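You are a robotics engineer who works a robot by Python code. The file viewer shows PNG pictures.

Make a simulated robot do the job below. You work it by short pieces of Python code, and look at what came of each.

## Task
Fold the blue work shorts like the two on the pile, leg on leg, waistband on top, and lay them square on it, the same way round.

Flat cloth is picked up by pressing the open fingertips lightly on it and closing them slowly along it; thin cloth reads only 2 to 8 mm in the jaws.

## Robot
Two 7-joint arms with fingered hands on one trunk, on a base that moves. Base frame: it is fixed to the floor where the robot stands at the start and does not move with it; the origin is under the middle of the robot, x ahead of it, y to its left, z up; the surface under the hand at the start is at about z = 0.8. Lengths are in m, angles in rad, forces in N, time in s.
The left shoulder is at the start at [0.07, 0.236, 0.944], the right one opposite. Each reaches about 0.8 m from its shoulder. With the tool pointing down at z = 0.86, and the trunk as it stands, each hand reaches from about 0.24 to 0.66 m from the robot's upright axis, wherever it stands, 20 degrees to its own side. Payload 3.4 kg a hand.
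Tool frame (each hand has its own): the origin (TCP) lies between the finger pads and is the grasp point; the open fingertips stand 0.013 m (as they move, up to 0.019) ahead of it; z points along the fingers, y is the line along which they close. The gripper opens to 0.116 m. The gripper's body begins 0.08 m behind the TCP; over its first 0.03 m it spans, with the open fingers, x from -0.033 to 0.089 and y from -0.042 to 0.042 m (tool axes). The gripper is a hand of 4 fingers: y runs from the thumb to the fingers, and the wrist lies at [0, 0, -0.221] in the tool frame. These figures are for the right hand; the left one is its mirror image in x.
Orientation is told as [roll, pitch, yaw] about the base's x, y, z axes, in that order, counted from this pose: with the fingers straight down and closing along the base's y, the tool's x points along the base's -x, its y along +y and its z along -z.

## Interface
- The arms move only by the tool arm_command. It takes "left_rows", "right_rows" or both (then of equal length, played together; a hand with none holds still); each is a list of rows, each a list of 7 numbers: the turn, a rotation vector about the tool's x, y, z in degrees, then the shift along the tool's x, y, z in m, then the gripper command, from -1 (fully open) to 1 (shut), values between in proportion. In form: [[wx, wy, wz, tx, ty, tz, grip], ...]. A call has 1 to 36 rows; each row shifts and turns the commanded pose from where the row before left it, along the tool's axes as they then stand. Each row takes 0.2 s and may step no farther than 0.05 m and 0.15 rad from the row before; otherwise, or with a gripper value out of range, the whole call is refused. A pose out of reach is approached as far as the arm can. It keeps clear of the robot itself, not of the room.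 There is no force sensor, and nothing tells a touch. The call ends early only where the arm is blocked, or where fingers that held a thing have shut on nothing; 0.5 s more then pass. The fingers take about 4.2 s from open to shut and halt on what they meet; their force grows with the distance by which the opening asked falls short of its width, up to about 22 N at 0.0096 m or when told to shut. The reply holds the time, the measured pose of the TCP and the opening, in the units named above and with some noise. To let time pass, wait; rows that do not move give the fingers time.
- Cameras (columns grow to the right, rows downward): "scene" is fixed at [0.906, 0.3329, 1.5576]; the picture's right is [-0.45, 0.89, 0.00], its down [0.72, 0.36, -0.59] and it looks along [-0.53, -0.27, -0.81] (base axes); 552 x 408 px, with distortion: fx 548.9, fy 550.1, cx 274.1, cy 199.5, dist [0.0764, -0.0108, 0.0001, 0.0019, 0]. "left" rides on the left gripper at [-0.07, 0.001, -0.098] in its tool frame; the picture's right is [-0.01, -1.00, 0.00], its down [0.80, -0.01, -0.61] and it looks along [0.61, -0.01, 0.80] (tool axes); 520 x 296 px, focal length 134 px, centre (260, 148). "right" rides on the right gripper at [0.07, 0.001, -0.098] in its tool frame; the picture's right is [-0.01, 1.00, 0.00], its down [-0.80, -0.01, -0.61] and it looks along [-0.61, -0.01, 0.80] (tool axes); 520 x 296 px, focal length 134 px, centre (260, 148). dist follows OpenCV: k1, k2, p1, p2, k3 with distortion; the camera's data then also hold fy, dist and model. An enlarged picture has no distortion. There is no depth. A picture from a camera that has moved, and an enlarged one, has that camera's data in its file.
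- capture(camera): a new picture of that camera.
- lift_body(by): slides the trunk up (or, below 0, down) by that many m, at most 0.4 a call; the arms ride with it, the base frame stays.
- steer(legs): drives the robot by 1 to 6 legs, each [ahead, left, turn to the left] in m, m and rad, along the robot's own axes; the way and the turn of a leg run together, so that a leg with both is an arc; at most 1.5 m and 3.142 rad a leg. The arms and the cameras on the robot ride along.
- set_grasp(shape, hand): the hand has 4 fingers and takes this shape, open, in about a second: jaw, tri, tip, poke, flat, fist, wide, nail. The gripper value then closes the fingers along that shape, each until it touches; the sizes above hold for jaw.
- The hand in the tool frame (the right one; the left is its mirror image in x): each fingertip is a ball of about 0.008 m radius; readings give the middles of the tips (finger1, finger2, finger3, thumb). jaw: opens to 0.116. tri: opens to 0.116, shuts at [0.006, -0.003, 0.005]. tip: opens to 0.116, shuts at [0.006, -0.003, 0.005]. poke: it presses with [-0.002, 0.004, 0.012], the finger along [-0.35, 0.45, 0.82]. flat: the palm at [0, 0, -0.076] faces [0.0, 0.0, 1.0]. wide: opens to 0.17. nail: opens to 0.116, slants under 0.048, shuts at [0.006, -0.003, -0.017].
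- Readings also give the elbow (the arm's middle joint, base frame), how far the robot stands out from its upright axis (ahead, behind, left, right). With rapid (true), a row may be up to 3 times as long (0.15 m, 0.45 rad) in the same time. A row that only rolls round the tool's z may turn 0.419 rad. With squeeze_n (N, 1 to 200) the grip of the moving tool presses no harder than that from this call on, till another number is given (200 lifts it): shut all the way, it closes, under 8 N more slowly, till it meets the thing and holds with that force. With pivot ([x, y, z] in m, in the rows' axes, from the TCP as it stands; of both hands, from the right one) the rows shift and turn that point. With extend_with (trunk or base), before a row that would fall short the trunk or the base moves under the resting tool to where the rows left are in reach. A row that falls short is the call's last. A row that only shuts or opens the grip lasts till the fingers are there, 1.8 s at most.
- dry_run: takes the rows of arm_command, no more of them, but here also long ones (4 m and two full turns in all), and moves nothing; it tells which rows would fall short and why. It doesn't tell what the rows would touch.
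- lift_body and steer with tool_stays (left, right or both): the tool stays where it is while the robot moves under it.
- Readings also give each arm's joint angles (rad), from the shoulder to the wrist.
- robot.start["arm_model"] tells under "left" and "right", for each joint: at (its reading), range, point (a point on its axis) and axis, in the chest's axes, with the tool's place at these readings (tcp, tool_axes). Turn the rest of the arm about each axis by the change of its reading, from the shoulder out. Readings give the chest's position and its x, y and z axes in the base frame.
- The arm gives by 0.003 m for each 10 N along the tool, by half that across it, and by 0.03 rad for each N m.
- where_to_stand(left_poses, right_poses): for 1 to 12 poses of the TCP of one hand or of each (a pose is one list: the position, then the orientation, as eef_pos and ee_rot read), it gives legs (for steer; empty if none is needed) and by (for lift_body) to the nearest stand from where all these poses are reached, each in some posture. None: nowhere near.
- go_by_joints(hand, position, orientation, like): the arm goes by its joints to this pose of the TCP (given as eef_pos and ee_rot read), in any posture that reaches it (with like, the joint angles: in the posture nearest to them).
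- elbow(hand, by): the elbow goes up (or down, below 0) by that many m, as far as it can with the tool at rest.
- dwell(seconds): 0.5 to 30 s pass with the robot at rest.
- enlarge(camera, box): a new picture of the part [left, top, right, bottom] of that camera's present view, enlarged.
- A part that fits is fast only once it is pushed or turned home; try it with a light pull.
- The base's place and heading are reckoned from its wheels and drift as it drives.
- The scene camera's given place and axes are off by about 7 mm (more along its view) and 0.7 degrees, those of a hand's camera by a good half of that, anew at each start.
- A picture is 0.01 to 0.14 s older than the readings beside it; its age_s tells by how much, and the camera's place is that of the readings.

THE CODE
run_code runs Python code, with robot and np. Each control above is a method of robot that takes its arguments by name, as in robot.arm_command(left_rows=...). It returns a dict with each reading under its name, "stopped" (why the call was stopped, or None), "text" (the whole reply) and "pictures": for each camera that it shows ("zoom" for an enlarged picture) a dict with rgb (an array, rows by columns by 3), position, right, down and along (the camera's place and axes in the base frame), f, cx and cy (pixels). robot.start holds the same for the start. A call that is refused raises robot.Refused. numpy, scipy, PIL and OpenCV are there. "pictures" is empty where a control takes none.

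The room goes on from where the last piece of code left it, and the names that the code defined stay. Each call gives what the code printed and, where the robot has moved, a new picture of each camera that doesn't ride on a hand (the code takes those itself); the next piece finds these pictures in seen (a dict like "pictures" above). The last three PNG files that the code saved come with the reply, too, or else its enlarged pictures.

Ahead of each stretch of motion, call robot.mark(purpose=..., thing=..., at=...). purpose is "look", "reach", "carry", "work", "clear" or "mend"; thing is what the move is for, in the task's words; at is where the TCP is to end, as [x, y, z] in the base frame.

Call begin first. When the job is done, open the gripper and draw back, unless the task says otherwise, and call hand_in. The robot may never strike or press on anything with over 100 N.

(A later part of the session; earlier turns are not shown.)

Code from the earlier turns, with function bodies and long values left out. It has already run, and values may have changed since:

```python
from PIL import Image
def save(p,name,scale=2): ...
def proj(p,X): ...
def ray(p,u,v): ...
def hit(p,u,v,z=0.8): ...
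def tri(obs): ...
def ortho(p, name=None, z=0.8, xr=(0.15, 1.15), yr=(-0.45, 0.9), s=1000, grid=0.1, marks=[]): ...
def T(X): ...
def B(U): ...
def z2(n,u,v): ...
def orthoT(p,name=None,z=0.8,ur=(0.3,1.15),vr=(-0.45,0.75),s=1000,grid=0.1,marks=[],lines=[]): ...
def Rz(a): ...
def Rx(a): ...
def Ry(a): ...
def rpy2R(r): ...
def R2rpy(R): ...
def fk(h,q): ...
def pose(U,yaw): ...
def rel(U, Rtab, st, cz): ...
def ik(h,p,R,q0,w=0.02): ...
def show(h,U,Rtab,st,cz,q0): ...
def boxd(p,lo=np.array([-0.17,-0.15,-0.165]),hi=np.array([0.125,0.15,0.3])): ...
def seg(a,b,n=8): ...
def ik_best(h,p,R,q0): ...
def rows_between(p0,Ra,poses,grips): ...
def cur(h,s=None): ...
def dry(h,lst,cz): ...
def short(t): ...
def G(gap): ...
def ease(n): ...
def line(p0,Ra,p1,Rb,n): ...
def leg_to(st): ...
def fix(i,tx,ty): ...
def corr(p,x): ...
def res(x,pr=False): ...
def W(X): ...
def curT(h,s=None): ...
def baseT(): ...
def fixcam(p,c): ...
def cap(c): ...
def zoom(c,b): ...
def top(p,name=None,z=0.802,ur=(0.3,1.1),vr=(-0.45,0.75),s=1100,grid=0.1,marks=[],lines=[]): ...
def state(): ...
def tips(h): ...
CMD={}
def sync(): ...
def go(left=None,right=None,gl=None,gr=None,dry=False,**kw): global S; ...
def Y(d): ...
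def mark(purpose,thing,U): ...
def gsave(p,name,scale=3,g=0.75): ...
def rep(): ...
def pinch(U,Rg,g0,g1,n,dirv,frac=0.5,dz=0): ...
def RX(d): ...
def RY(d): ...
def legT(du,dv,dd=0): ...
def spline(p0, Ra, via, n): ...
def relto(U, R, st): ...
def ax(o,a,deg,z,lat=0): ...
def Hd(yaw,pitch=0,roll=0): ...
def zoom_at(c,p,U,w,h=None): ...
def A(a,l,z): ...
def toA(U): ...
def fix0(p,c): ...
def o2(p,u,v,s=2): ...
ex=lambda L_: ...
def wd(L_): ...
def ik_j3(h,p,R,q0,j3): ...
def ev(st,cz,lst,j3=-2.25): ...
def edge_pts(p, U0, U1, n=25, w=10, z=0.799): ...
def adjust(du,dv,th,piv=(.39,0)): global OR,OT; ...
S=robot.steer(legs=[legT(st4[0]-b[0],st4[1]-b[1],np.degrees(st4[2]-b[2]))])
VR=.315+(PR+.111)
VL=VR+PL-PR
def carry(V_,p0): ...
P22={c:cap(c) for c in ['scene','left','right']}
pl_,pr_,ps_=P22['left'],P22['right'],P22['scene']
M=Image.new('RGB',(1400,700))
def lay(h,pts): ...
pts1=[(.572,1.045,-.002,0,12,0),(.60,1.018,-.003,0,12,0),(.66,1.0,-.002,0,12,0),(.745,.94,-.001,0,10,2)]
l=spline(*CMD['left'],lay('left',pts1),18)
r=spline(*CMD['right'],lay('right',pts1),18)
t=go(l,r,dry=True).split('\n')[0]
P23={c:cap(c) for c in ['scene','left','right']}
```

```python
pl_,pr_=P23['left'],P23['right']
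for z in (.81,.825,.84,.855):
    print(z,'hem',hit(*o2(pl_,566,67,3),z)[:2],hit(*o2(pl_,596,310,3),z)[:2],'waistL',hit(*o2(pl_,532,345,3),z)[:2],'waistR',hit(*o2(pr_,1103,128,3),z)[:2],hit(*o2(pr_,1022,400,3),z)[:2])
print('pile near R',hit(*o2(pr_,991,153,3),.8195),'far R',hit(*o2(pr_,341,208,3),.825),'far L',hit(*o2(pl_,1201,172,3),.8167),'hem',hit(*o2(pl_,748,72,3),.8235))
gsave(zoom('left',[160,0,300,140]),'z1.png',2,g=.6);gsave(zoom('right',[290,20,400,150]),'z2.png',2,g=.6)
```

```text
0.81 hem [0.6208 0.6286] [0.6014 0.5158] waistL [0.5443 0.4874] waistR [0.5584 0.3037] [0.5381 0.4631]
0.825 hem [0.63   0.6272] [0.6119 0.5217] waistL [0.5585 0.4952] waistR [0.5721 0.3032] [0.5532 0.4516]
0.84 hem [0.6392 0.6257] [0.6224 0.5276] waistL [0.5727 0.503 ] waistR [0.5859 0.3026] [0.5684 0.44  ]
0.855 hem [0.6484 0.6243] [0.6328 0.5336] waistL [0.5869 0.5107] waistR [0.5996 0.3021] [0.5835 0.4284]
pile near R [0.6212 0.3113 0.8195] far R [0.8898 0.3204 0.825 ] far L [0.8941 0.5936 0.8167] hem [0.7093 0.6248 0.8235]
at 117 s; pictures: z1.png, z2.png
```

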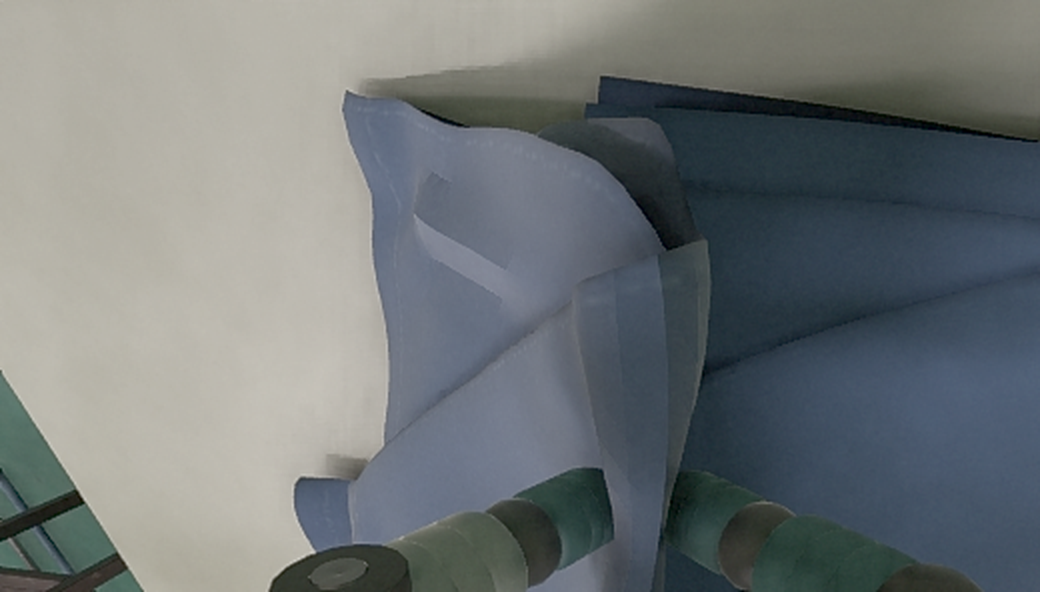

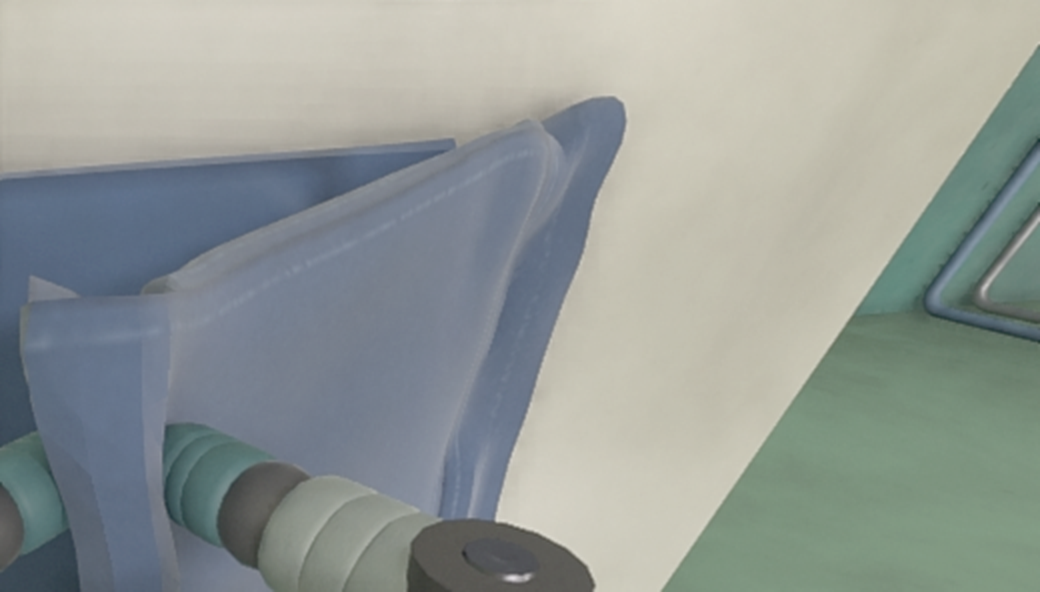

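```python
pts2=[(.805,.897,0,.5,5,3),(.858,.862,.001,.5,-3,4)]
l=spline(*CMD['left'],lay('left',pts2),12);r=spline(*CMD['right'],lay('right',pts2),12)
t=go(l,r,dry=True).split('\n')[0];print(t)
assert t.startswith('every')
go(l,r);state()
P24={c:cap(c) for c in ['scene','left','right']}
gsave(P24['left'],'left.png',3,g=.6);gsave(P24['right'],'right.png',3,g=.6)
M=Image.new('RGB',(1400,760))
M.paste(top(P24['left'],z=.838,ur=(.56,.94),vr=(.29,.64),s=2000,grid=.05),(0,0));M.paste(top(P24['right'],z=.838,ur=(.56,.94),vr=(.29,.64),s=2000,grid=.05),(700,0));M.save('m.png')
```

```text
right hand would fall short: row 12 (row 12: the arm would meet the robot's body; short by 0.005 m and 0.017 rad; the last pose is in reach with the trunk moved by -0.05 m; with extend_with the robot looks for a place from which the rows are in reach)
Traceback (most recent call last):
  File "code67", line 5, in <module>
    assert t.startswith('every')
           ~~~~~~~~~~~~^^^^^^^^^
AssertionError
at 117 s; pictures: scene
```

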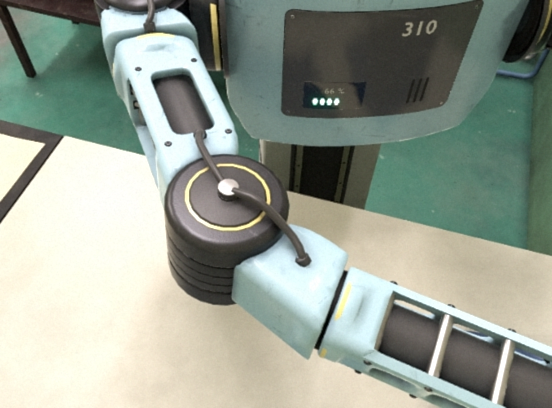

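```python
for dz,ro,pt in [(0,7,-7),(0,9,-10),(.07,4,-3),(.07,6,-6)]:
    pts=[(.805,.897+dz,0,.5,3,ro/2),(.858,.862+dz,.001,.5,pt,ro),(.88,.85+dz,.001,.5,pt-5,ro),(.905,.86+dz,.001,.5,pt-13,ro),(.89,.92+dz,.001,.5,pt-10,ro)]
    print(dz,ro,pt,[t[:150] for t in go(lay('left',pts),lay('right',pts),dry=True).split('\n') if 'fingertips' not in t])
```

```text
0 7 -7 ['every row is in reach']
0 9 -10 ['every row is in reach']
0.07 4 -3 ['every row is in reach']
0.07 6 -6 ['every row is in reach']
at 117 s; pictures: scene
```

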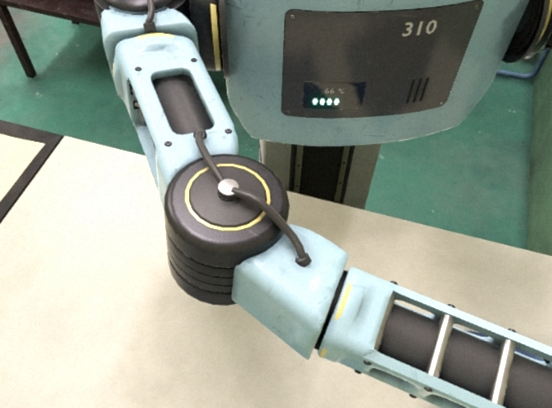

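```python
pts2=[(.805,.897,0,.5,3,4),(.858,.862,.001,.5,-7,7)]
l=spline(*CMD['left'],lay('left',pts2),12);r=spline(*CMD['right'],lay('right',pts2),12)
t=go(l,r,dry=True).split('\n')[0];print(t)
assert t.startswith('every')
go(l,r);state()
P24={c:cap(c) for c in ['scene','left','right']}
gsave(P24['left'],'left.png',3,g=.6);gsave(P24['right'],'right.png',3,g=.6)
M=Image.new('RGB',(1400,760))
M.paste(top(P24['left'],z=.838,ur=(.56,.94),vr=(.29,.64),s=2000,grid=.05),(0,0));M.paste(top(P24['right'],z=.838,ur=(.56,.94),vr=(.29,.64),s=2000,grid=.05),(700,0));M.save('m.png')
```

```text
every row is in reach
left [0.8565 0.5371 0.864 ] rpy [-6.7  0.2 90.6] gap 0.0142 q [1.539, 0.414, -1.918, 0.826, -1.344, 1.169, 0.012] elb [0.53 0.51 1.16]
right [0.8566 0.368  0.8628] rpy [-7.  -6.8 91.4] gap 0.0156 q [1.468, -0.19, -1.822, 0.702, -1.545, 1.19, 1.285] elb [0.71 0.06 1.15]
t 119.6 base [0.3504 0.0848] 21.9 chest z 1.1824 stopped None
at 120 s; pictures: scene, left.png, right.png, m.png
```

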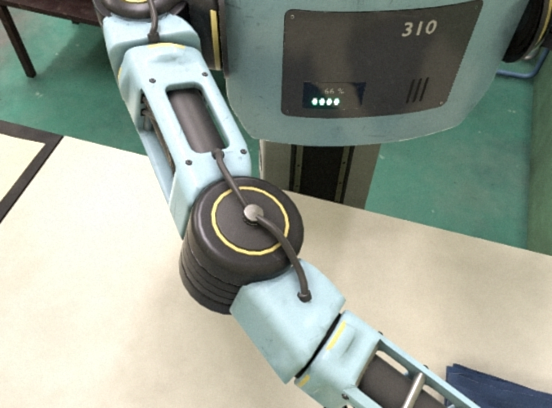

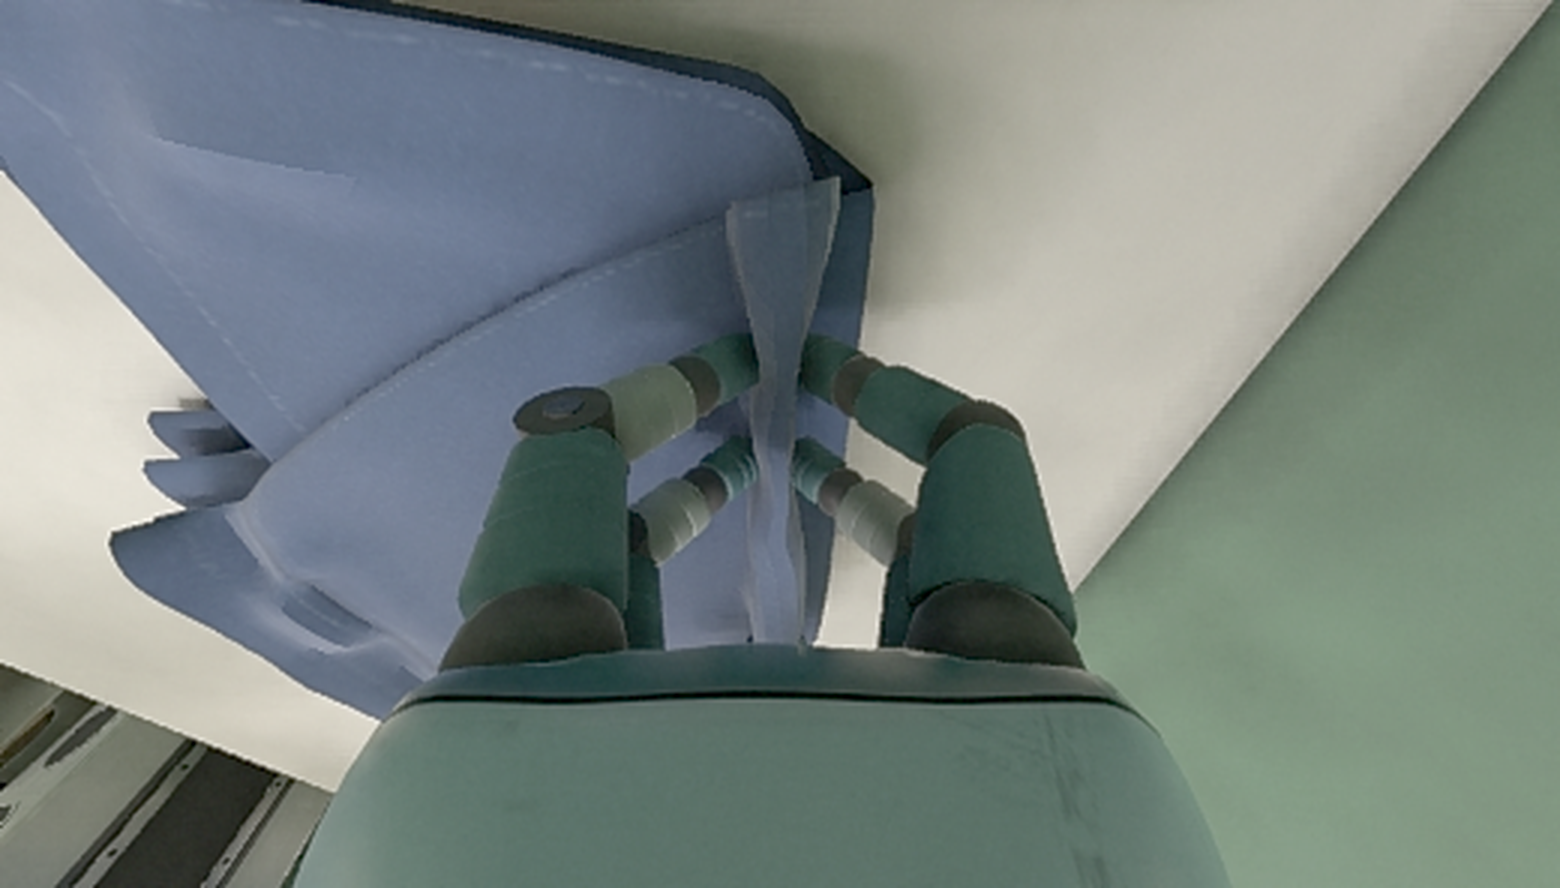

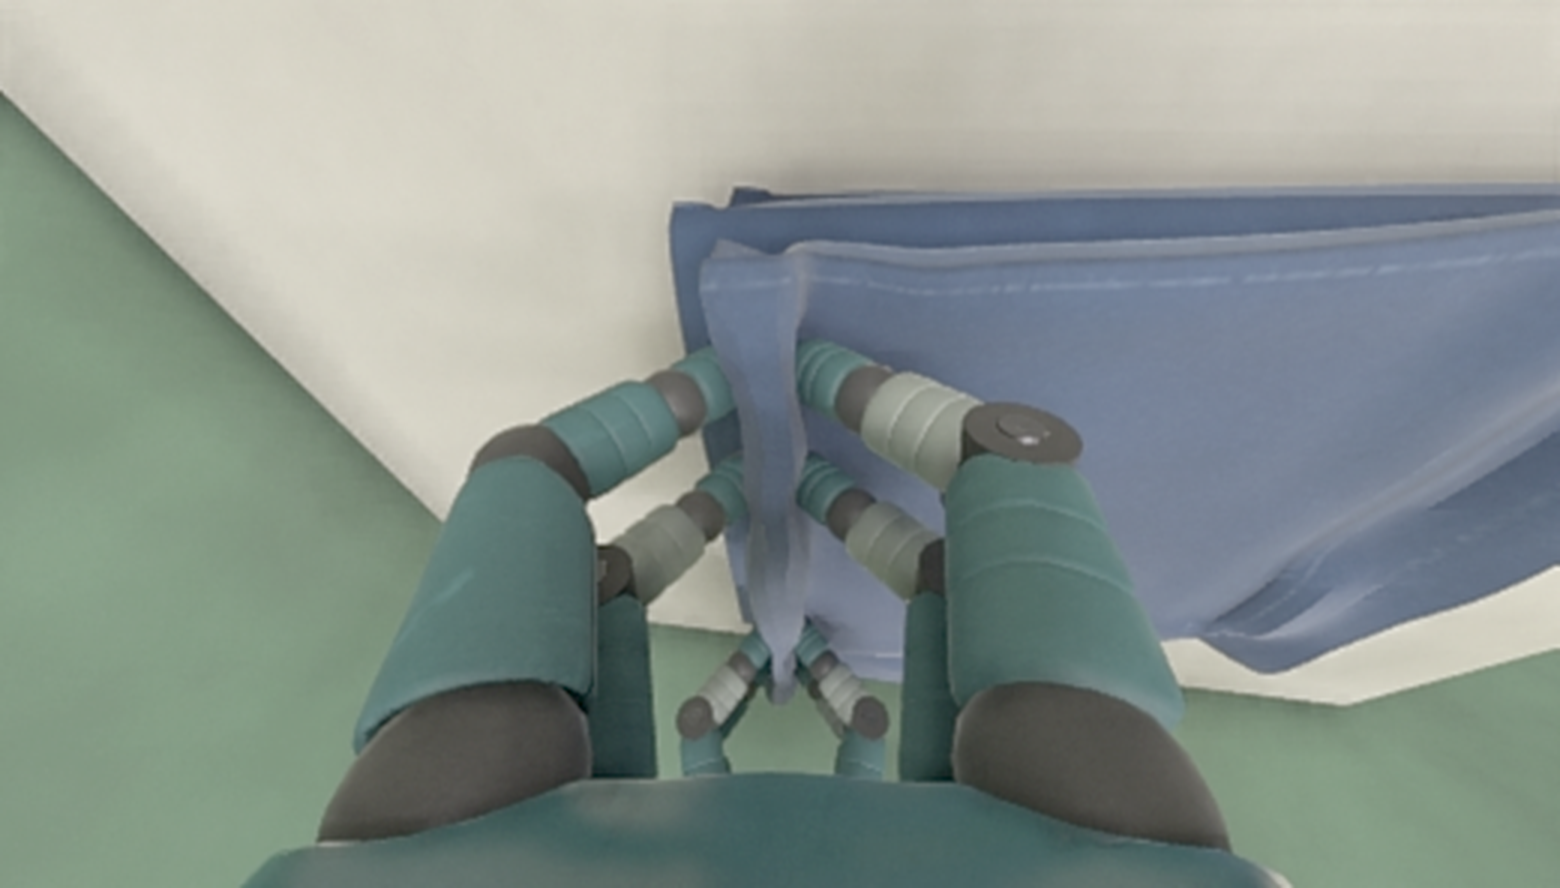

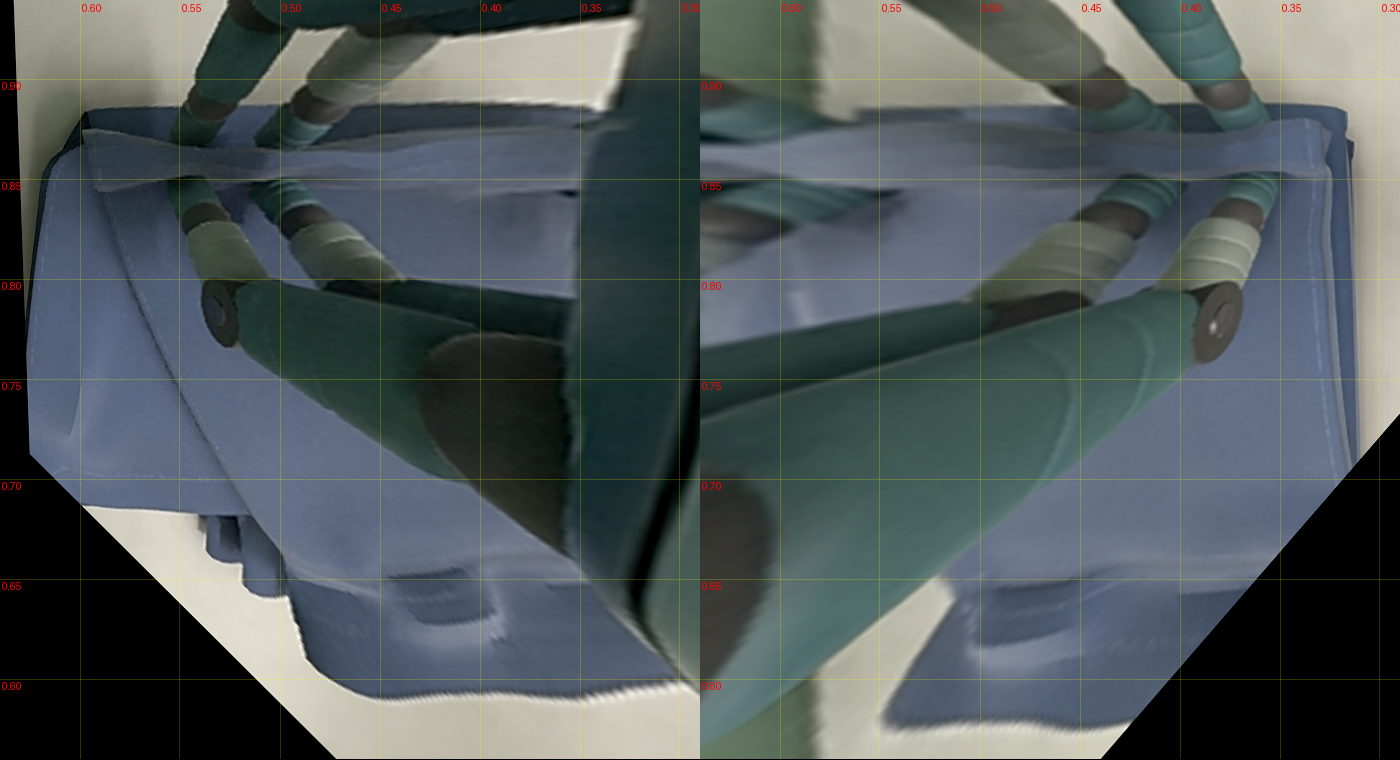

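```python
pl_,pr_=P24['left'],P24['right']
print('waist L',tri([o2(pl_,110,540,3),o2(pr_,1268,672,3)]))
zs=zoom('scene',[440,345,552,408]);gsave(zs,'z1.png',2,g=.5)
zl=zoom('left',[0,110,150,250]);gsave(zl,'z2.png',3,g=.55)
top(zs,'z3.png',z=.835,ur=(.58,.72),vr=(.28,.48),s=5000,grid=.02)
```

```text
waist L (array([0.6329, 0.4971, 0.8554]), [0.0030568807871815726, 0.0030568807871817825])
at 120 s; pictures: z1.png, z2.png, z3.png
```

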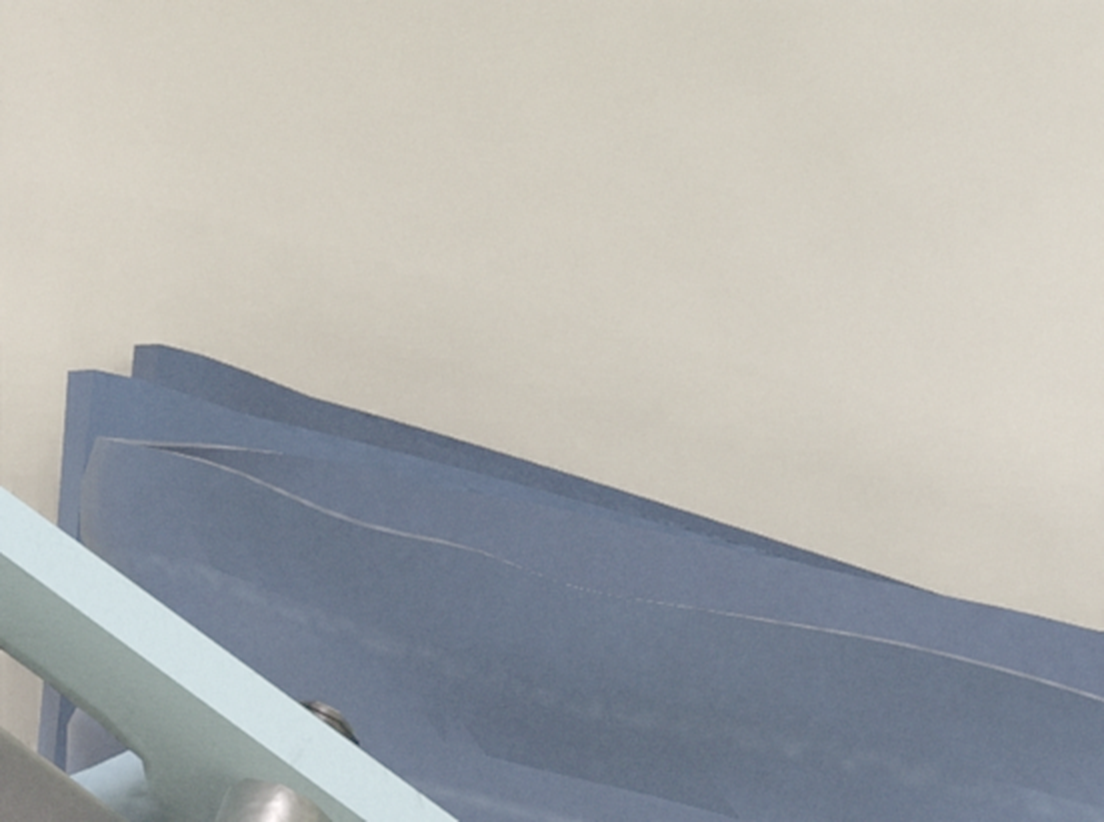

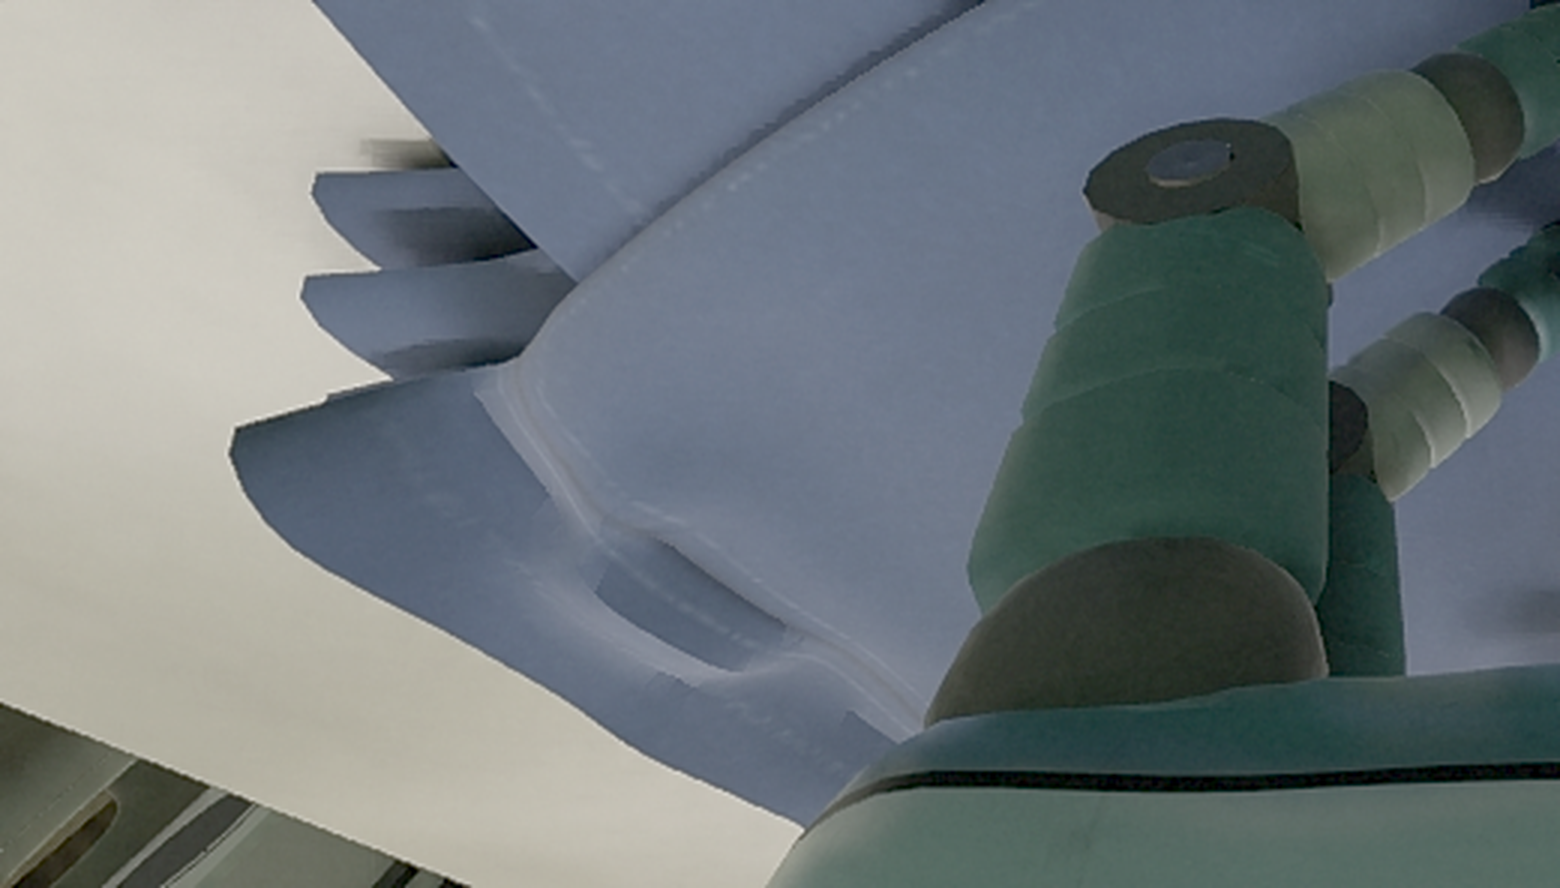

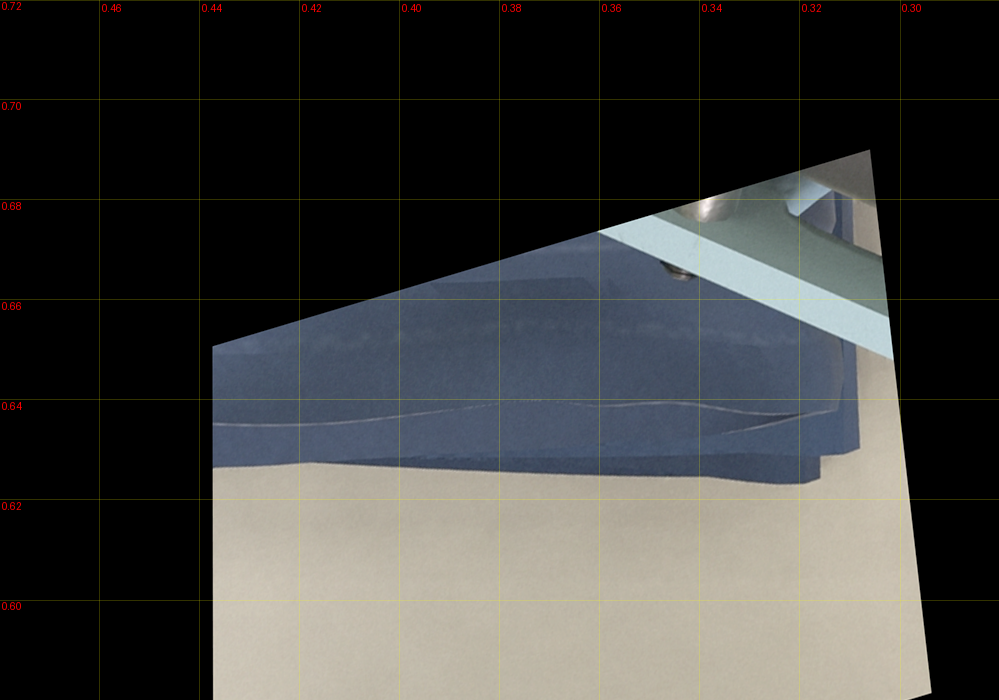

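```python
def seq(h):
    a=lay(h,[(.862,.857,.001,.5,-8,7),(.866,.853,.001,.5,-9,7)])
    b=lay(h,[(.888,.867,.001,.5,-15,7)])[0]
    return a+[a[-1]]+line(*a[-1],*b,9)
l,r=seq('left'),seq('right');gs=[1,1,1]+[G(g) for g in np.linspace(.014,.06,9)]
t=go(l,r,gs,gs,dry=True).split('\n')[0];print(t)
assert t.startswith('every')
go(l,r,gs,gs);state();print(tips('left'),tips('right'))
P25={c:cap(c) for c in ['scene','left','right']}
gsave(P25['left'],'left.png',3,g=.6);gsave(P25['right'],'right.png',3,g=.6)
```

```text
every row is in reach
left [0.8868 0.5377 0.868 ] rpy [-14.9  -0.1  90.6] gap 0.0628 q [1.527, 0.419, -1.895, 0.831, -1.374, 1.03, 0.019] elb [0.53 0.51 1.16]
right [0.8866 0.3677 0.8674] rpy [-14.9  -6.5  92.2] gap 0.062 q [1.489, -0.199, -1.88, 0.696, -1.627, 1.134, 1.325] elb [0.71 0.07 1.15]
t 122.6 base [0.3504 0.0847] 21.9 chest z 1.1824 stopped None
[[0.8469 0.5566 0.8528]
 [0.8477 0.5185 0.8526]
 [0.9248 0.5191 0.8732]
 [0.9241 0.5563 0.872 ]] [[0.8463 0.3496 0.8495]
 [0.8505 0.3868 0.8548]
 [0.9236 0.3873 0.8742]
 [0.9254 0.3504 0.8707]]
at 123 s; pictures: scene, left.png, right.png
```

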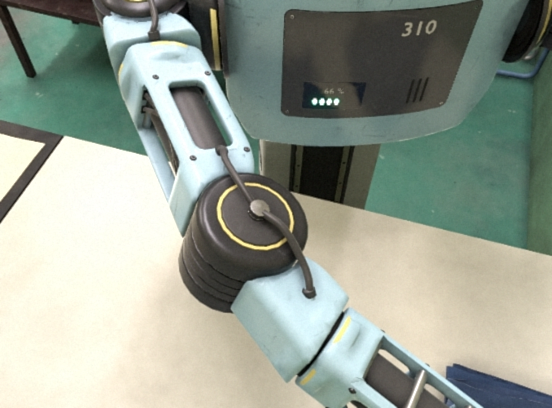

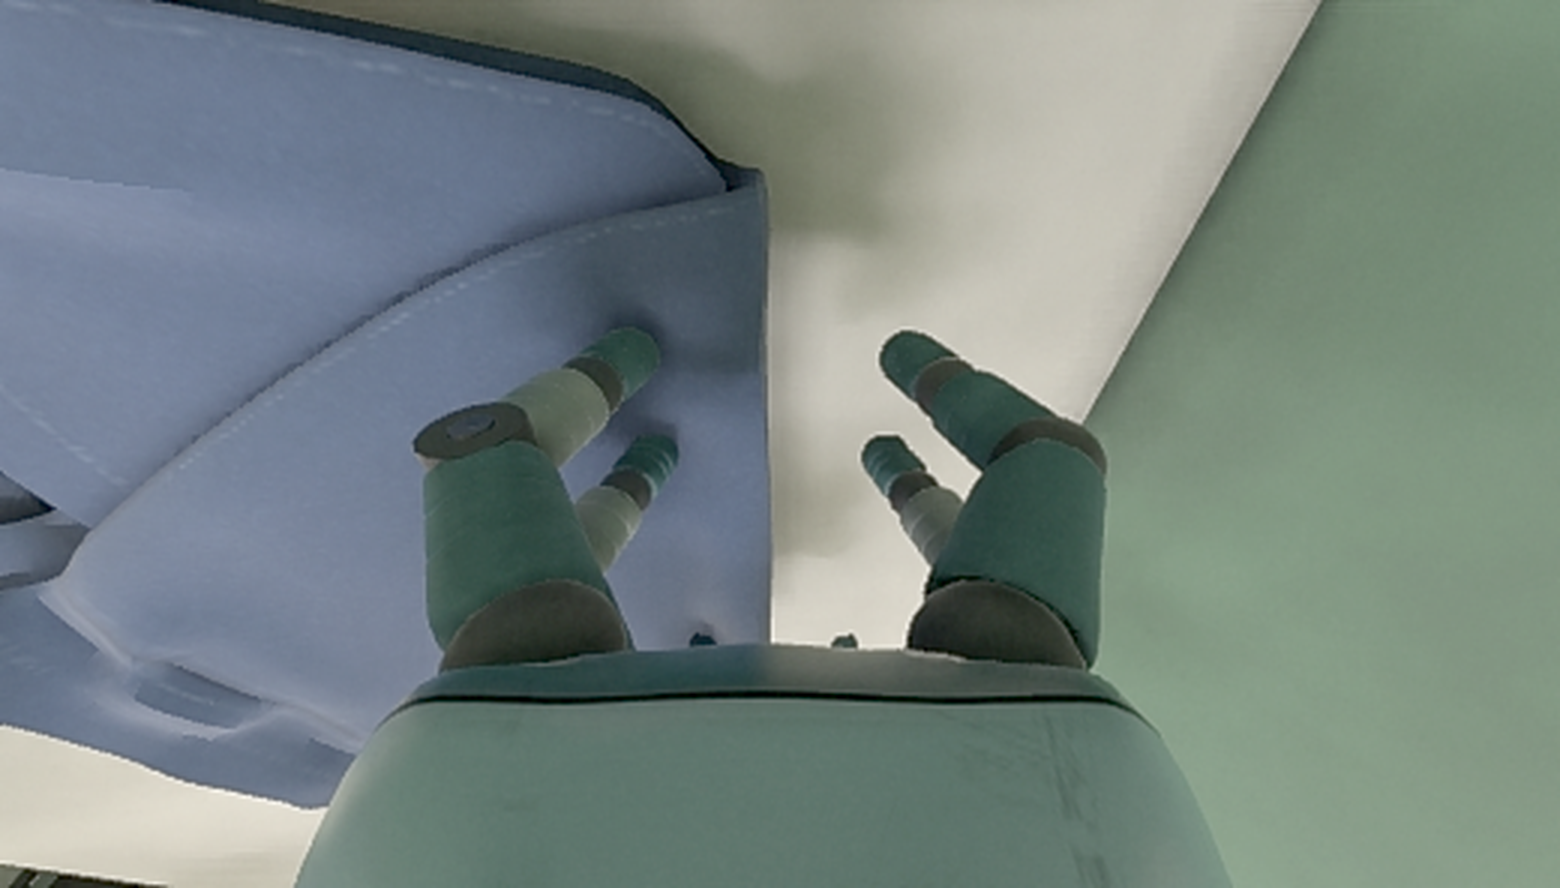

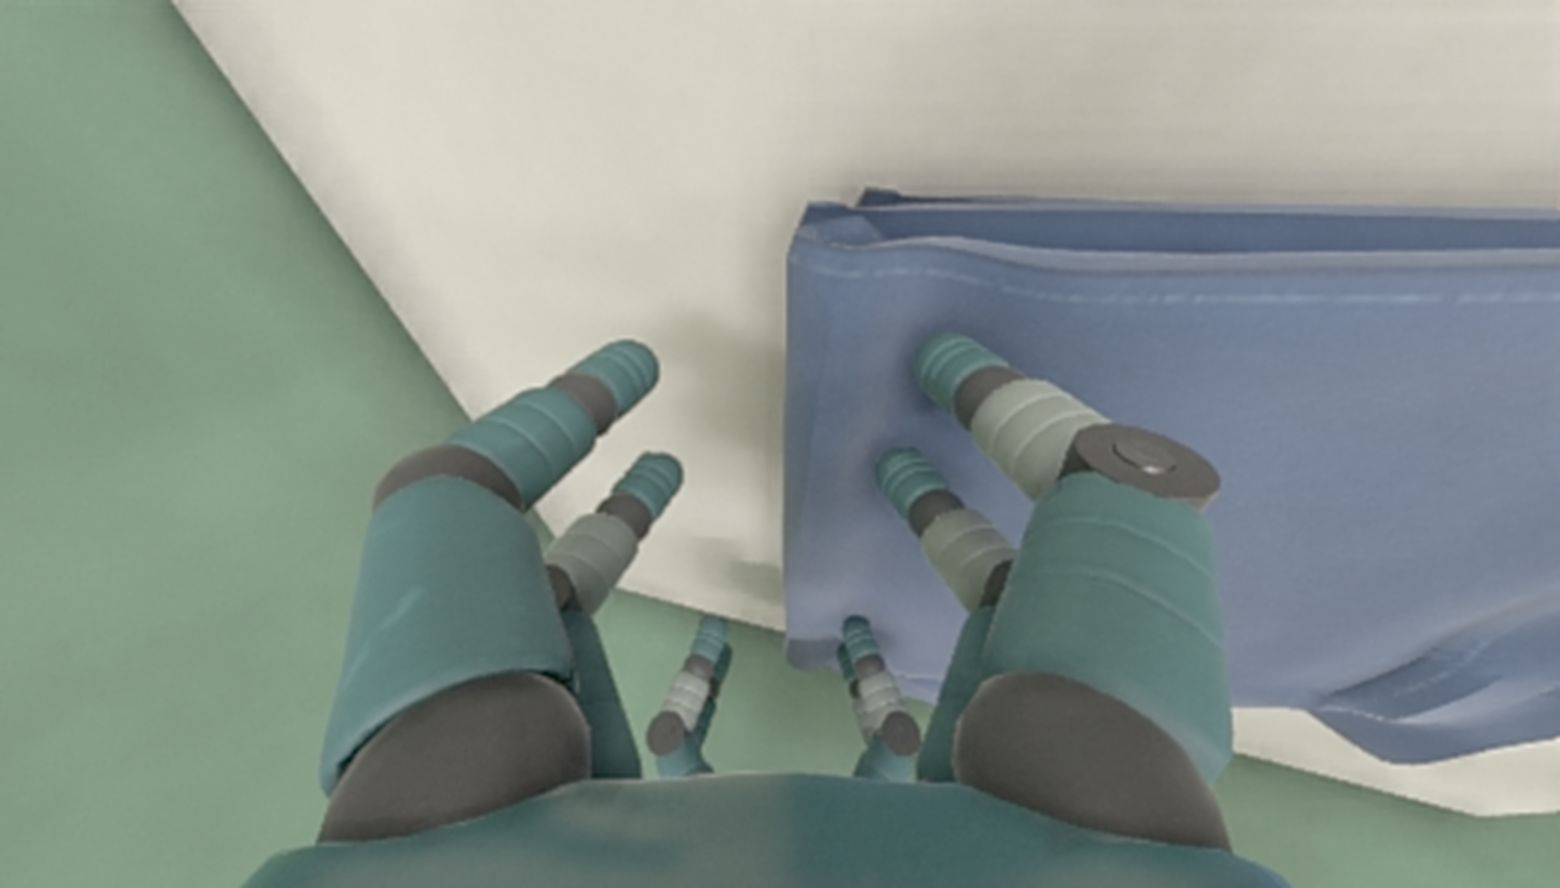

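```python
mark('clear','folded blue work shorts on the pile',[.76,.45,1.0])
def up(h):
    p=lay(h,[(.878,.905,.001,0,-12,6),(.82,.965,0,0,-5,3),(.755,.995,0,0,0,0)])
    return spline(*CMD[h],p,10)
l,r=up('left'),up('right');gs=[G(.062)]*2+[-1]*8
t=go(l,r,gs,gs,dry=True).split('\n')[0];print(t)
assert t.startswith('every')
go(l,r,gs,gs);state()
P26={c:cap(c) for c in ['scene','left','right']}
gsave(P26['left'],'left.png',3,g=.6);gsave(P26['right'],'right.png',3,g=.6)
PILE=[(.623,.311),(.891,.3205),(.8955,.596),(.865,.615),(.699,.624),(.69,.535),(.66,.511),(.622,.508),(.623,.311)]
M=Image.new('RGB',(1520,760))
M.paste(top(P26['left'],z=.84,ur=(.56,.94),vr=(.28,.66),s=2000,grid=.05,lines=[PILE]),(0,0));M.paste(top(P26['right'],z=.84,ur=(.56,.94),vr=(.28,.66),s=2000,grid=.05,lines=[PILE]),(760,0));M.save('m.png')
```

```text
every row is in reach
left [0.7538 0.5368 0.9956] rpy [-0.4  0.1 90.2] gap 0.1154 q [1.902, 0.791, -1.941, 1.436, -1.326, 1.468, 0.213] elb [0.45 0.57 1.24]
right [0.754  0.3666 0.9949] rpy [-0.1  0.1 90. ] gap 0.1156 q [1.726, -0.176, -1.672, 0.997, -1.375, 1.545, 1.546] elb [0.71 0.06 1.22]
t 125.6 base [0.3504 0.0848] 21.9 chest z 1.182 stopped None
at 126 s; pictures: scene, left.png, right.png, m.png
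```

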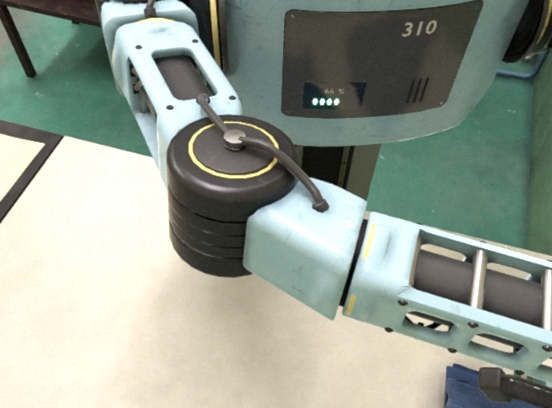

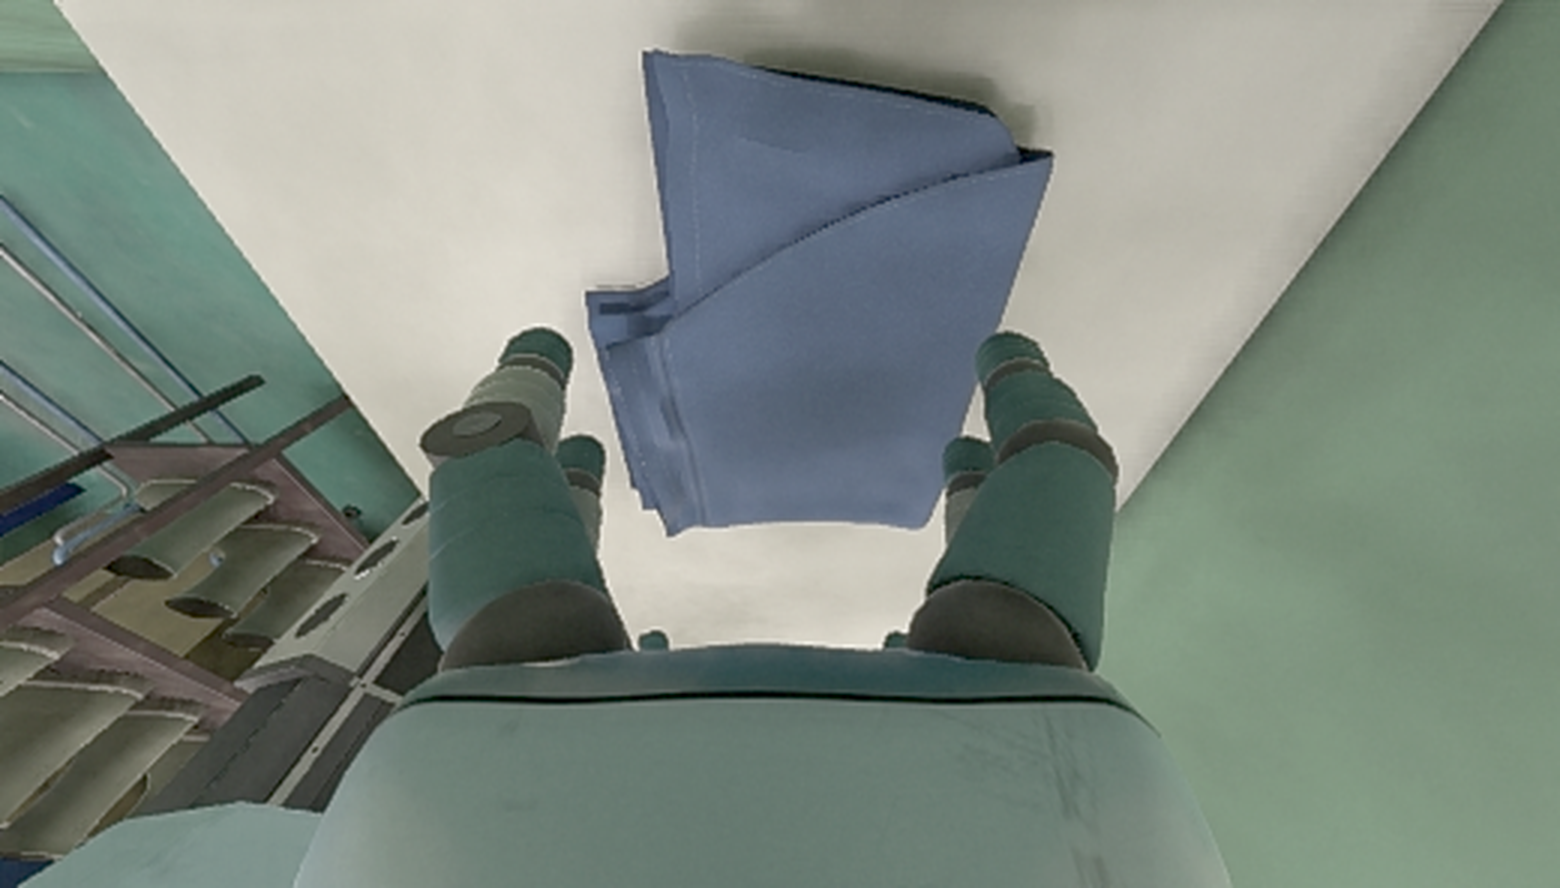

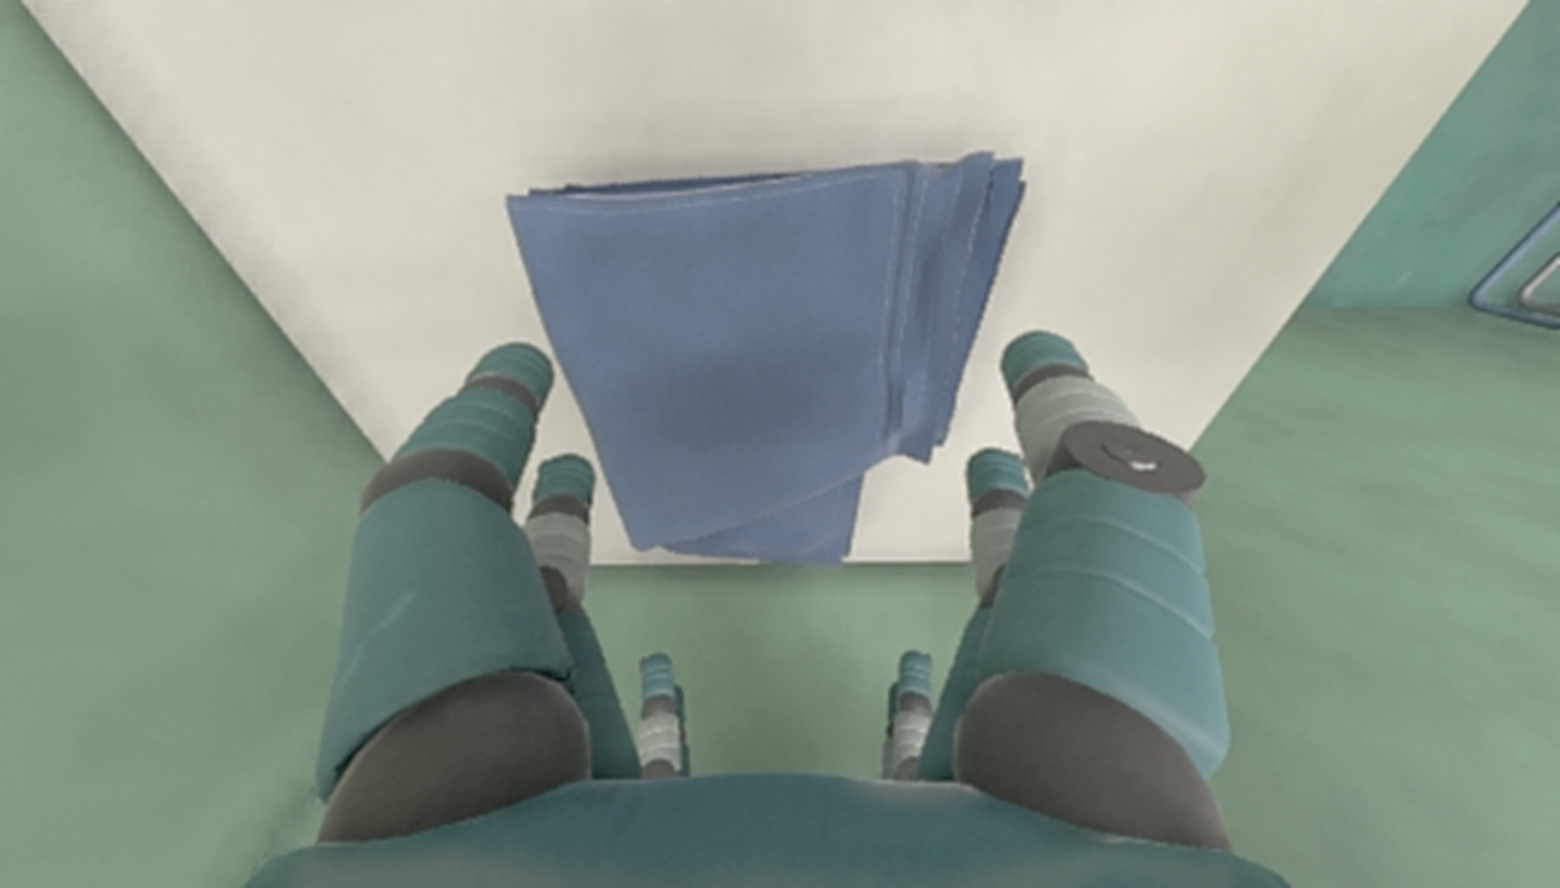

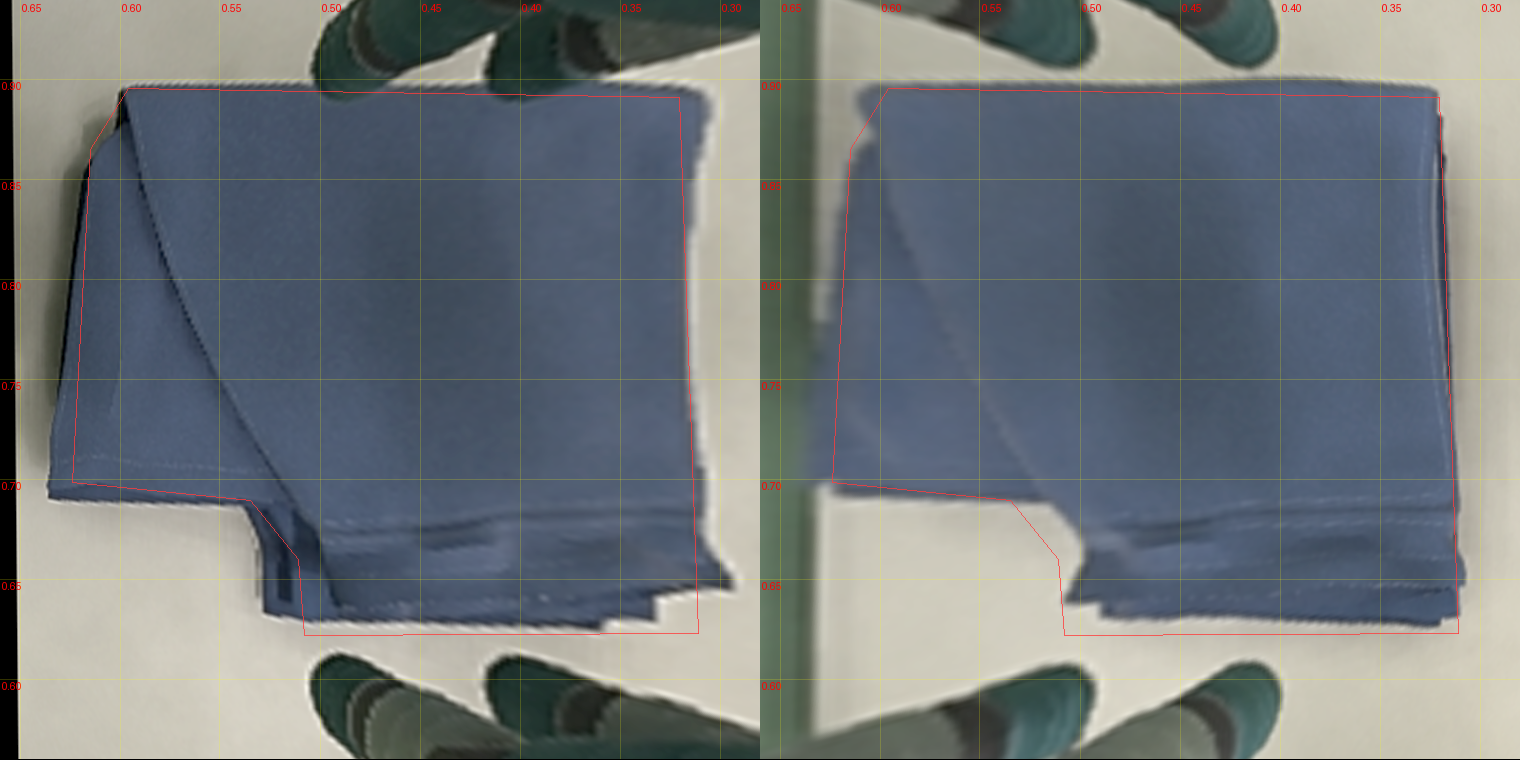

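```python
za_=zoom('left',[185,5,365,115]);gsave(za_,'z1.png',3,g=.55)
zb_=zoom('left',[180,85,330,185]);gsave(zb_,'z2.png',3,g=.55)
zc_=zoom('right',[155,40,355,195]);gsave(zc_,'z3.png',3,g=.55)
pl_,pr_=P26['left'],P26['right']
for k,a,b in [('waist R top',(668,536),(988,153)),('waist L top',(609,346),(929,463)),('fold R',(922,527),(508,197)),('fold L',(1053,155),(638,549)),('hem upper',(655,52),(842,563))]:
    X,e=tri([o2(pl_,*a,3),o2(pr_,*b,3)]);print(k,X,np.round(e,4))
```

```text
waist R top [0.6524 0.3076 0.8505] [0.0015 0.0015]
waist L top [0.6438 0.4971 0.8515] [0.0005 0.0005]
fold R [0.8868 0.3211 0.8512] [0.0003 0.0003]
fold L [0.8896 0.5992 0.8479] [0.0011 0.0011]
hem upper [0.6967 0.6357 0.8388] [0.0003 0.0003]
at 126 s; pictures: z1.png, z2.png, z3.png
```

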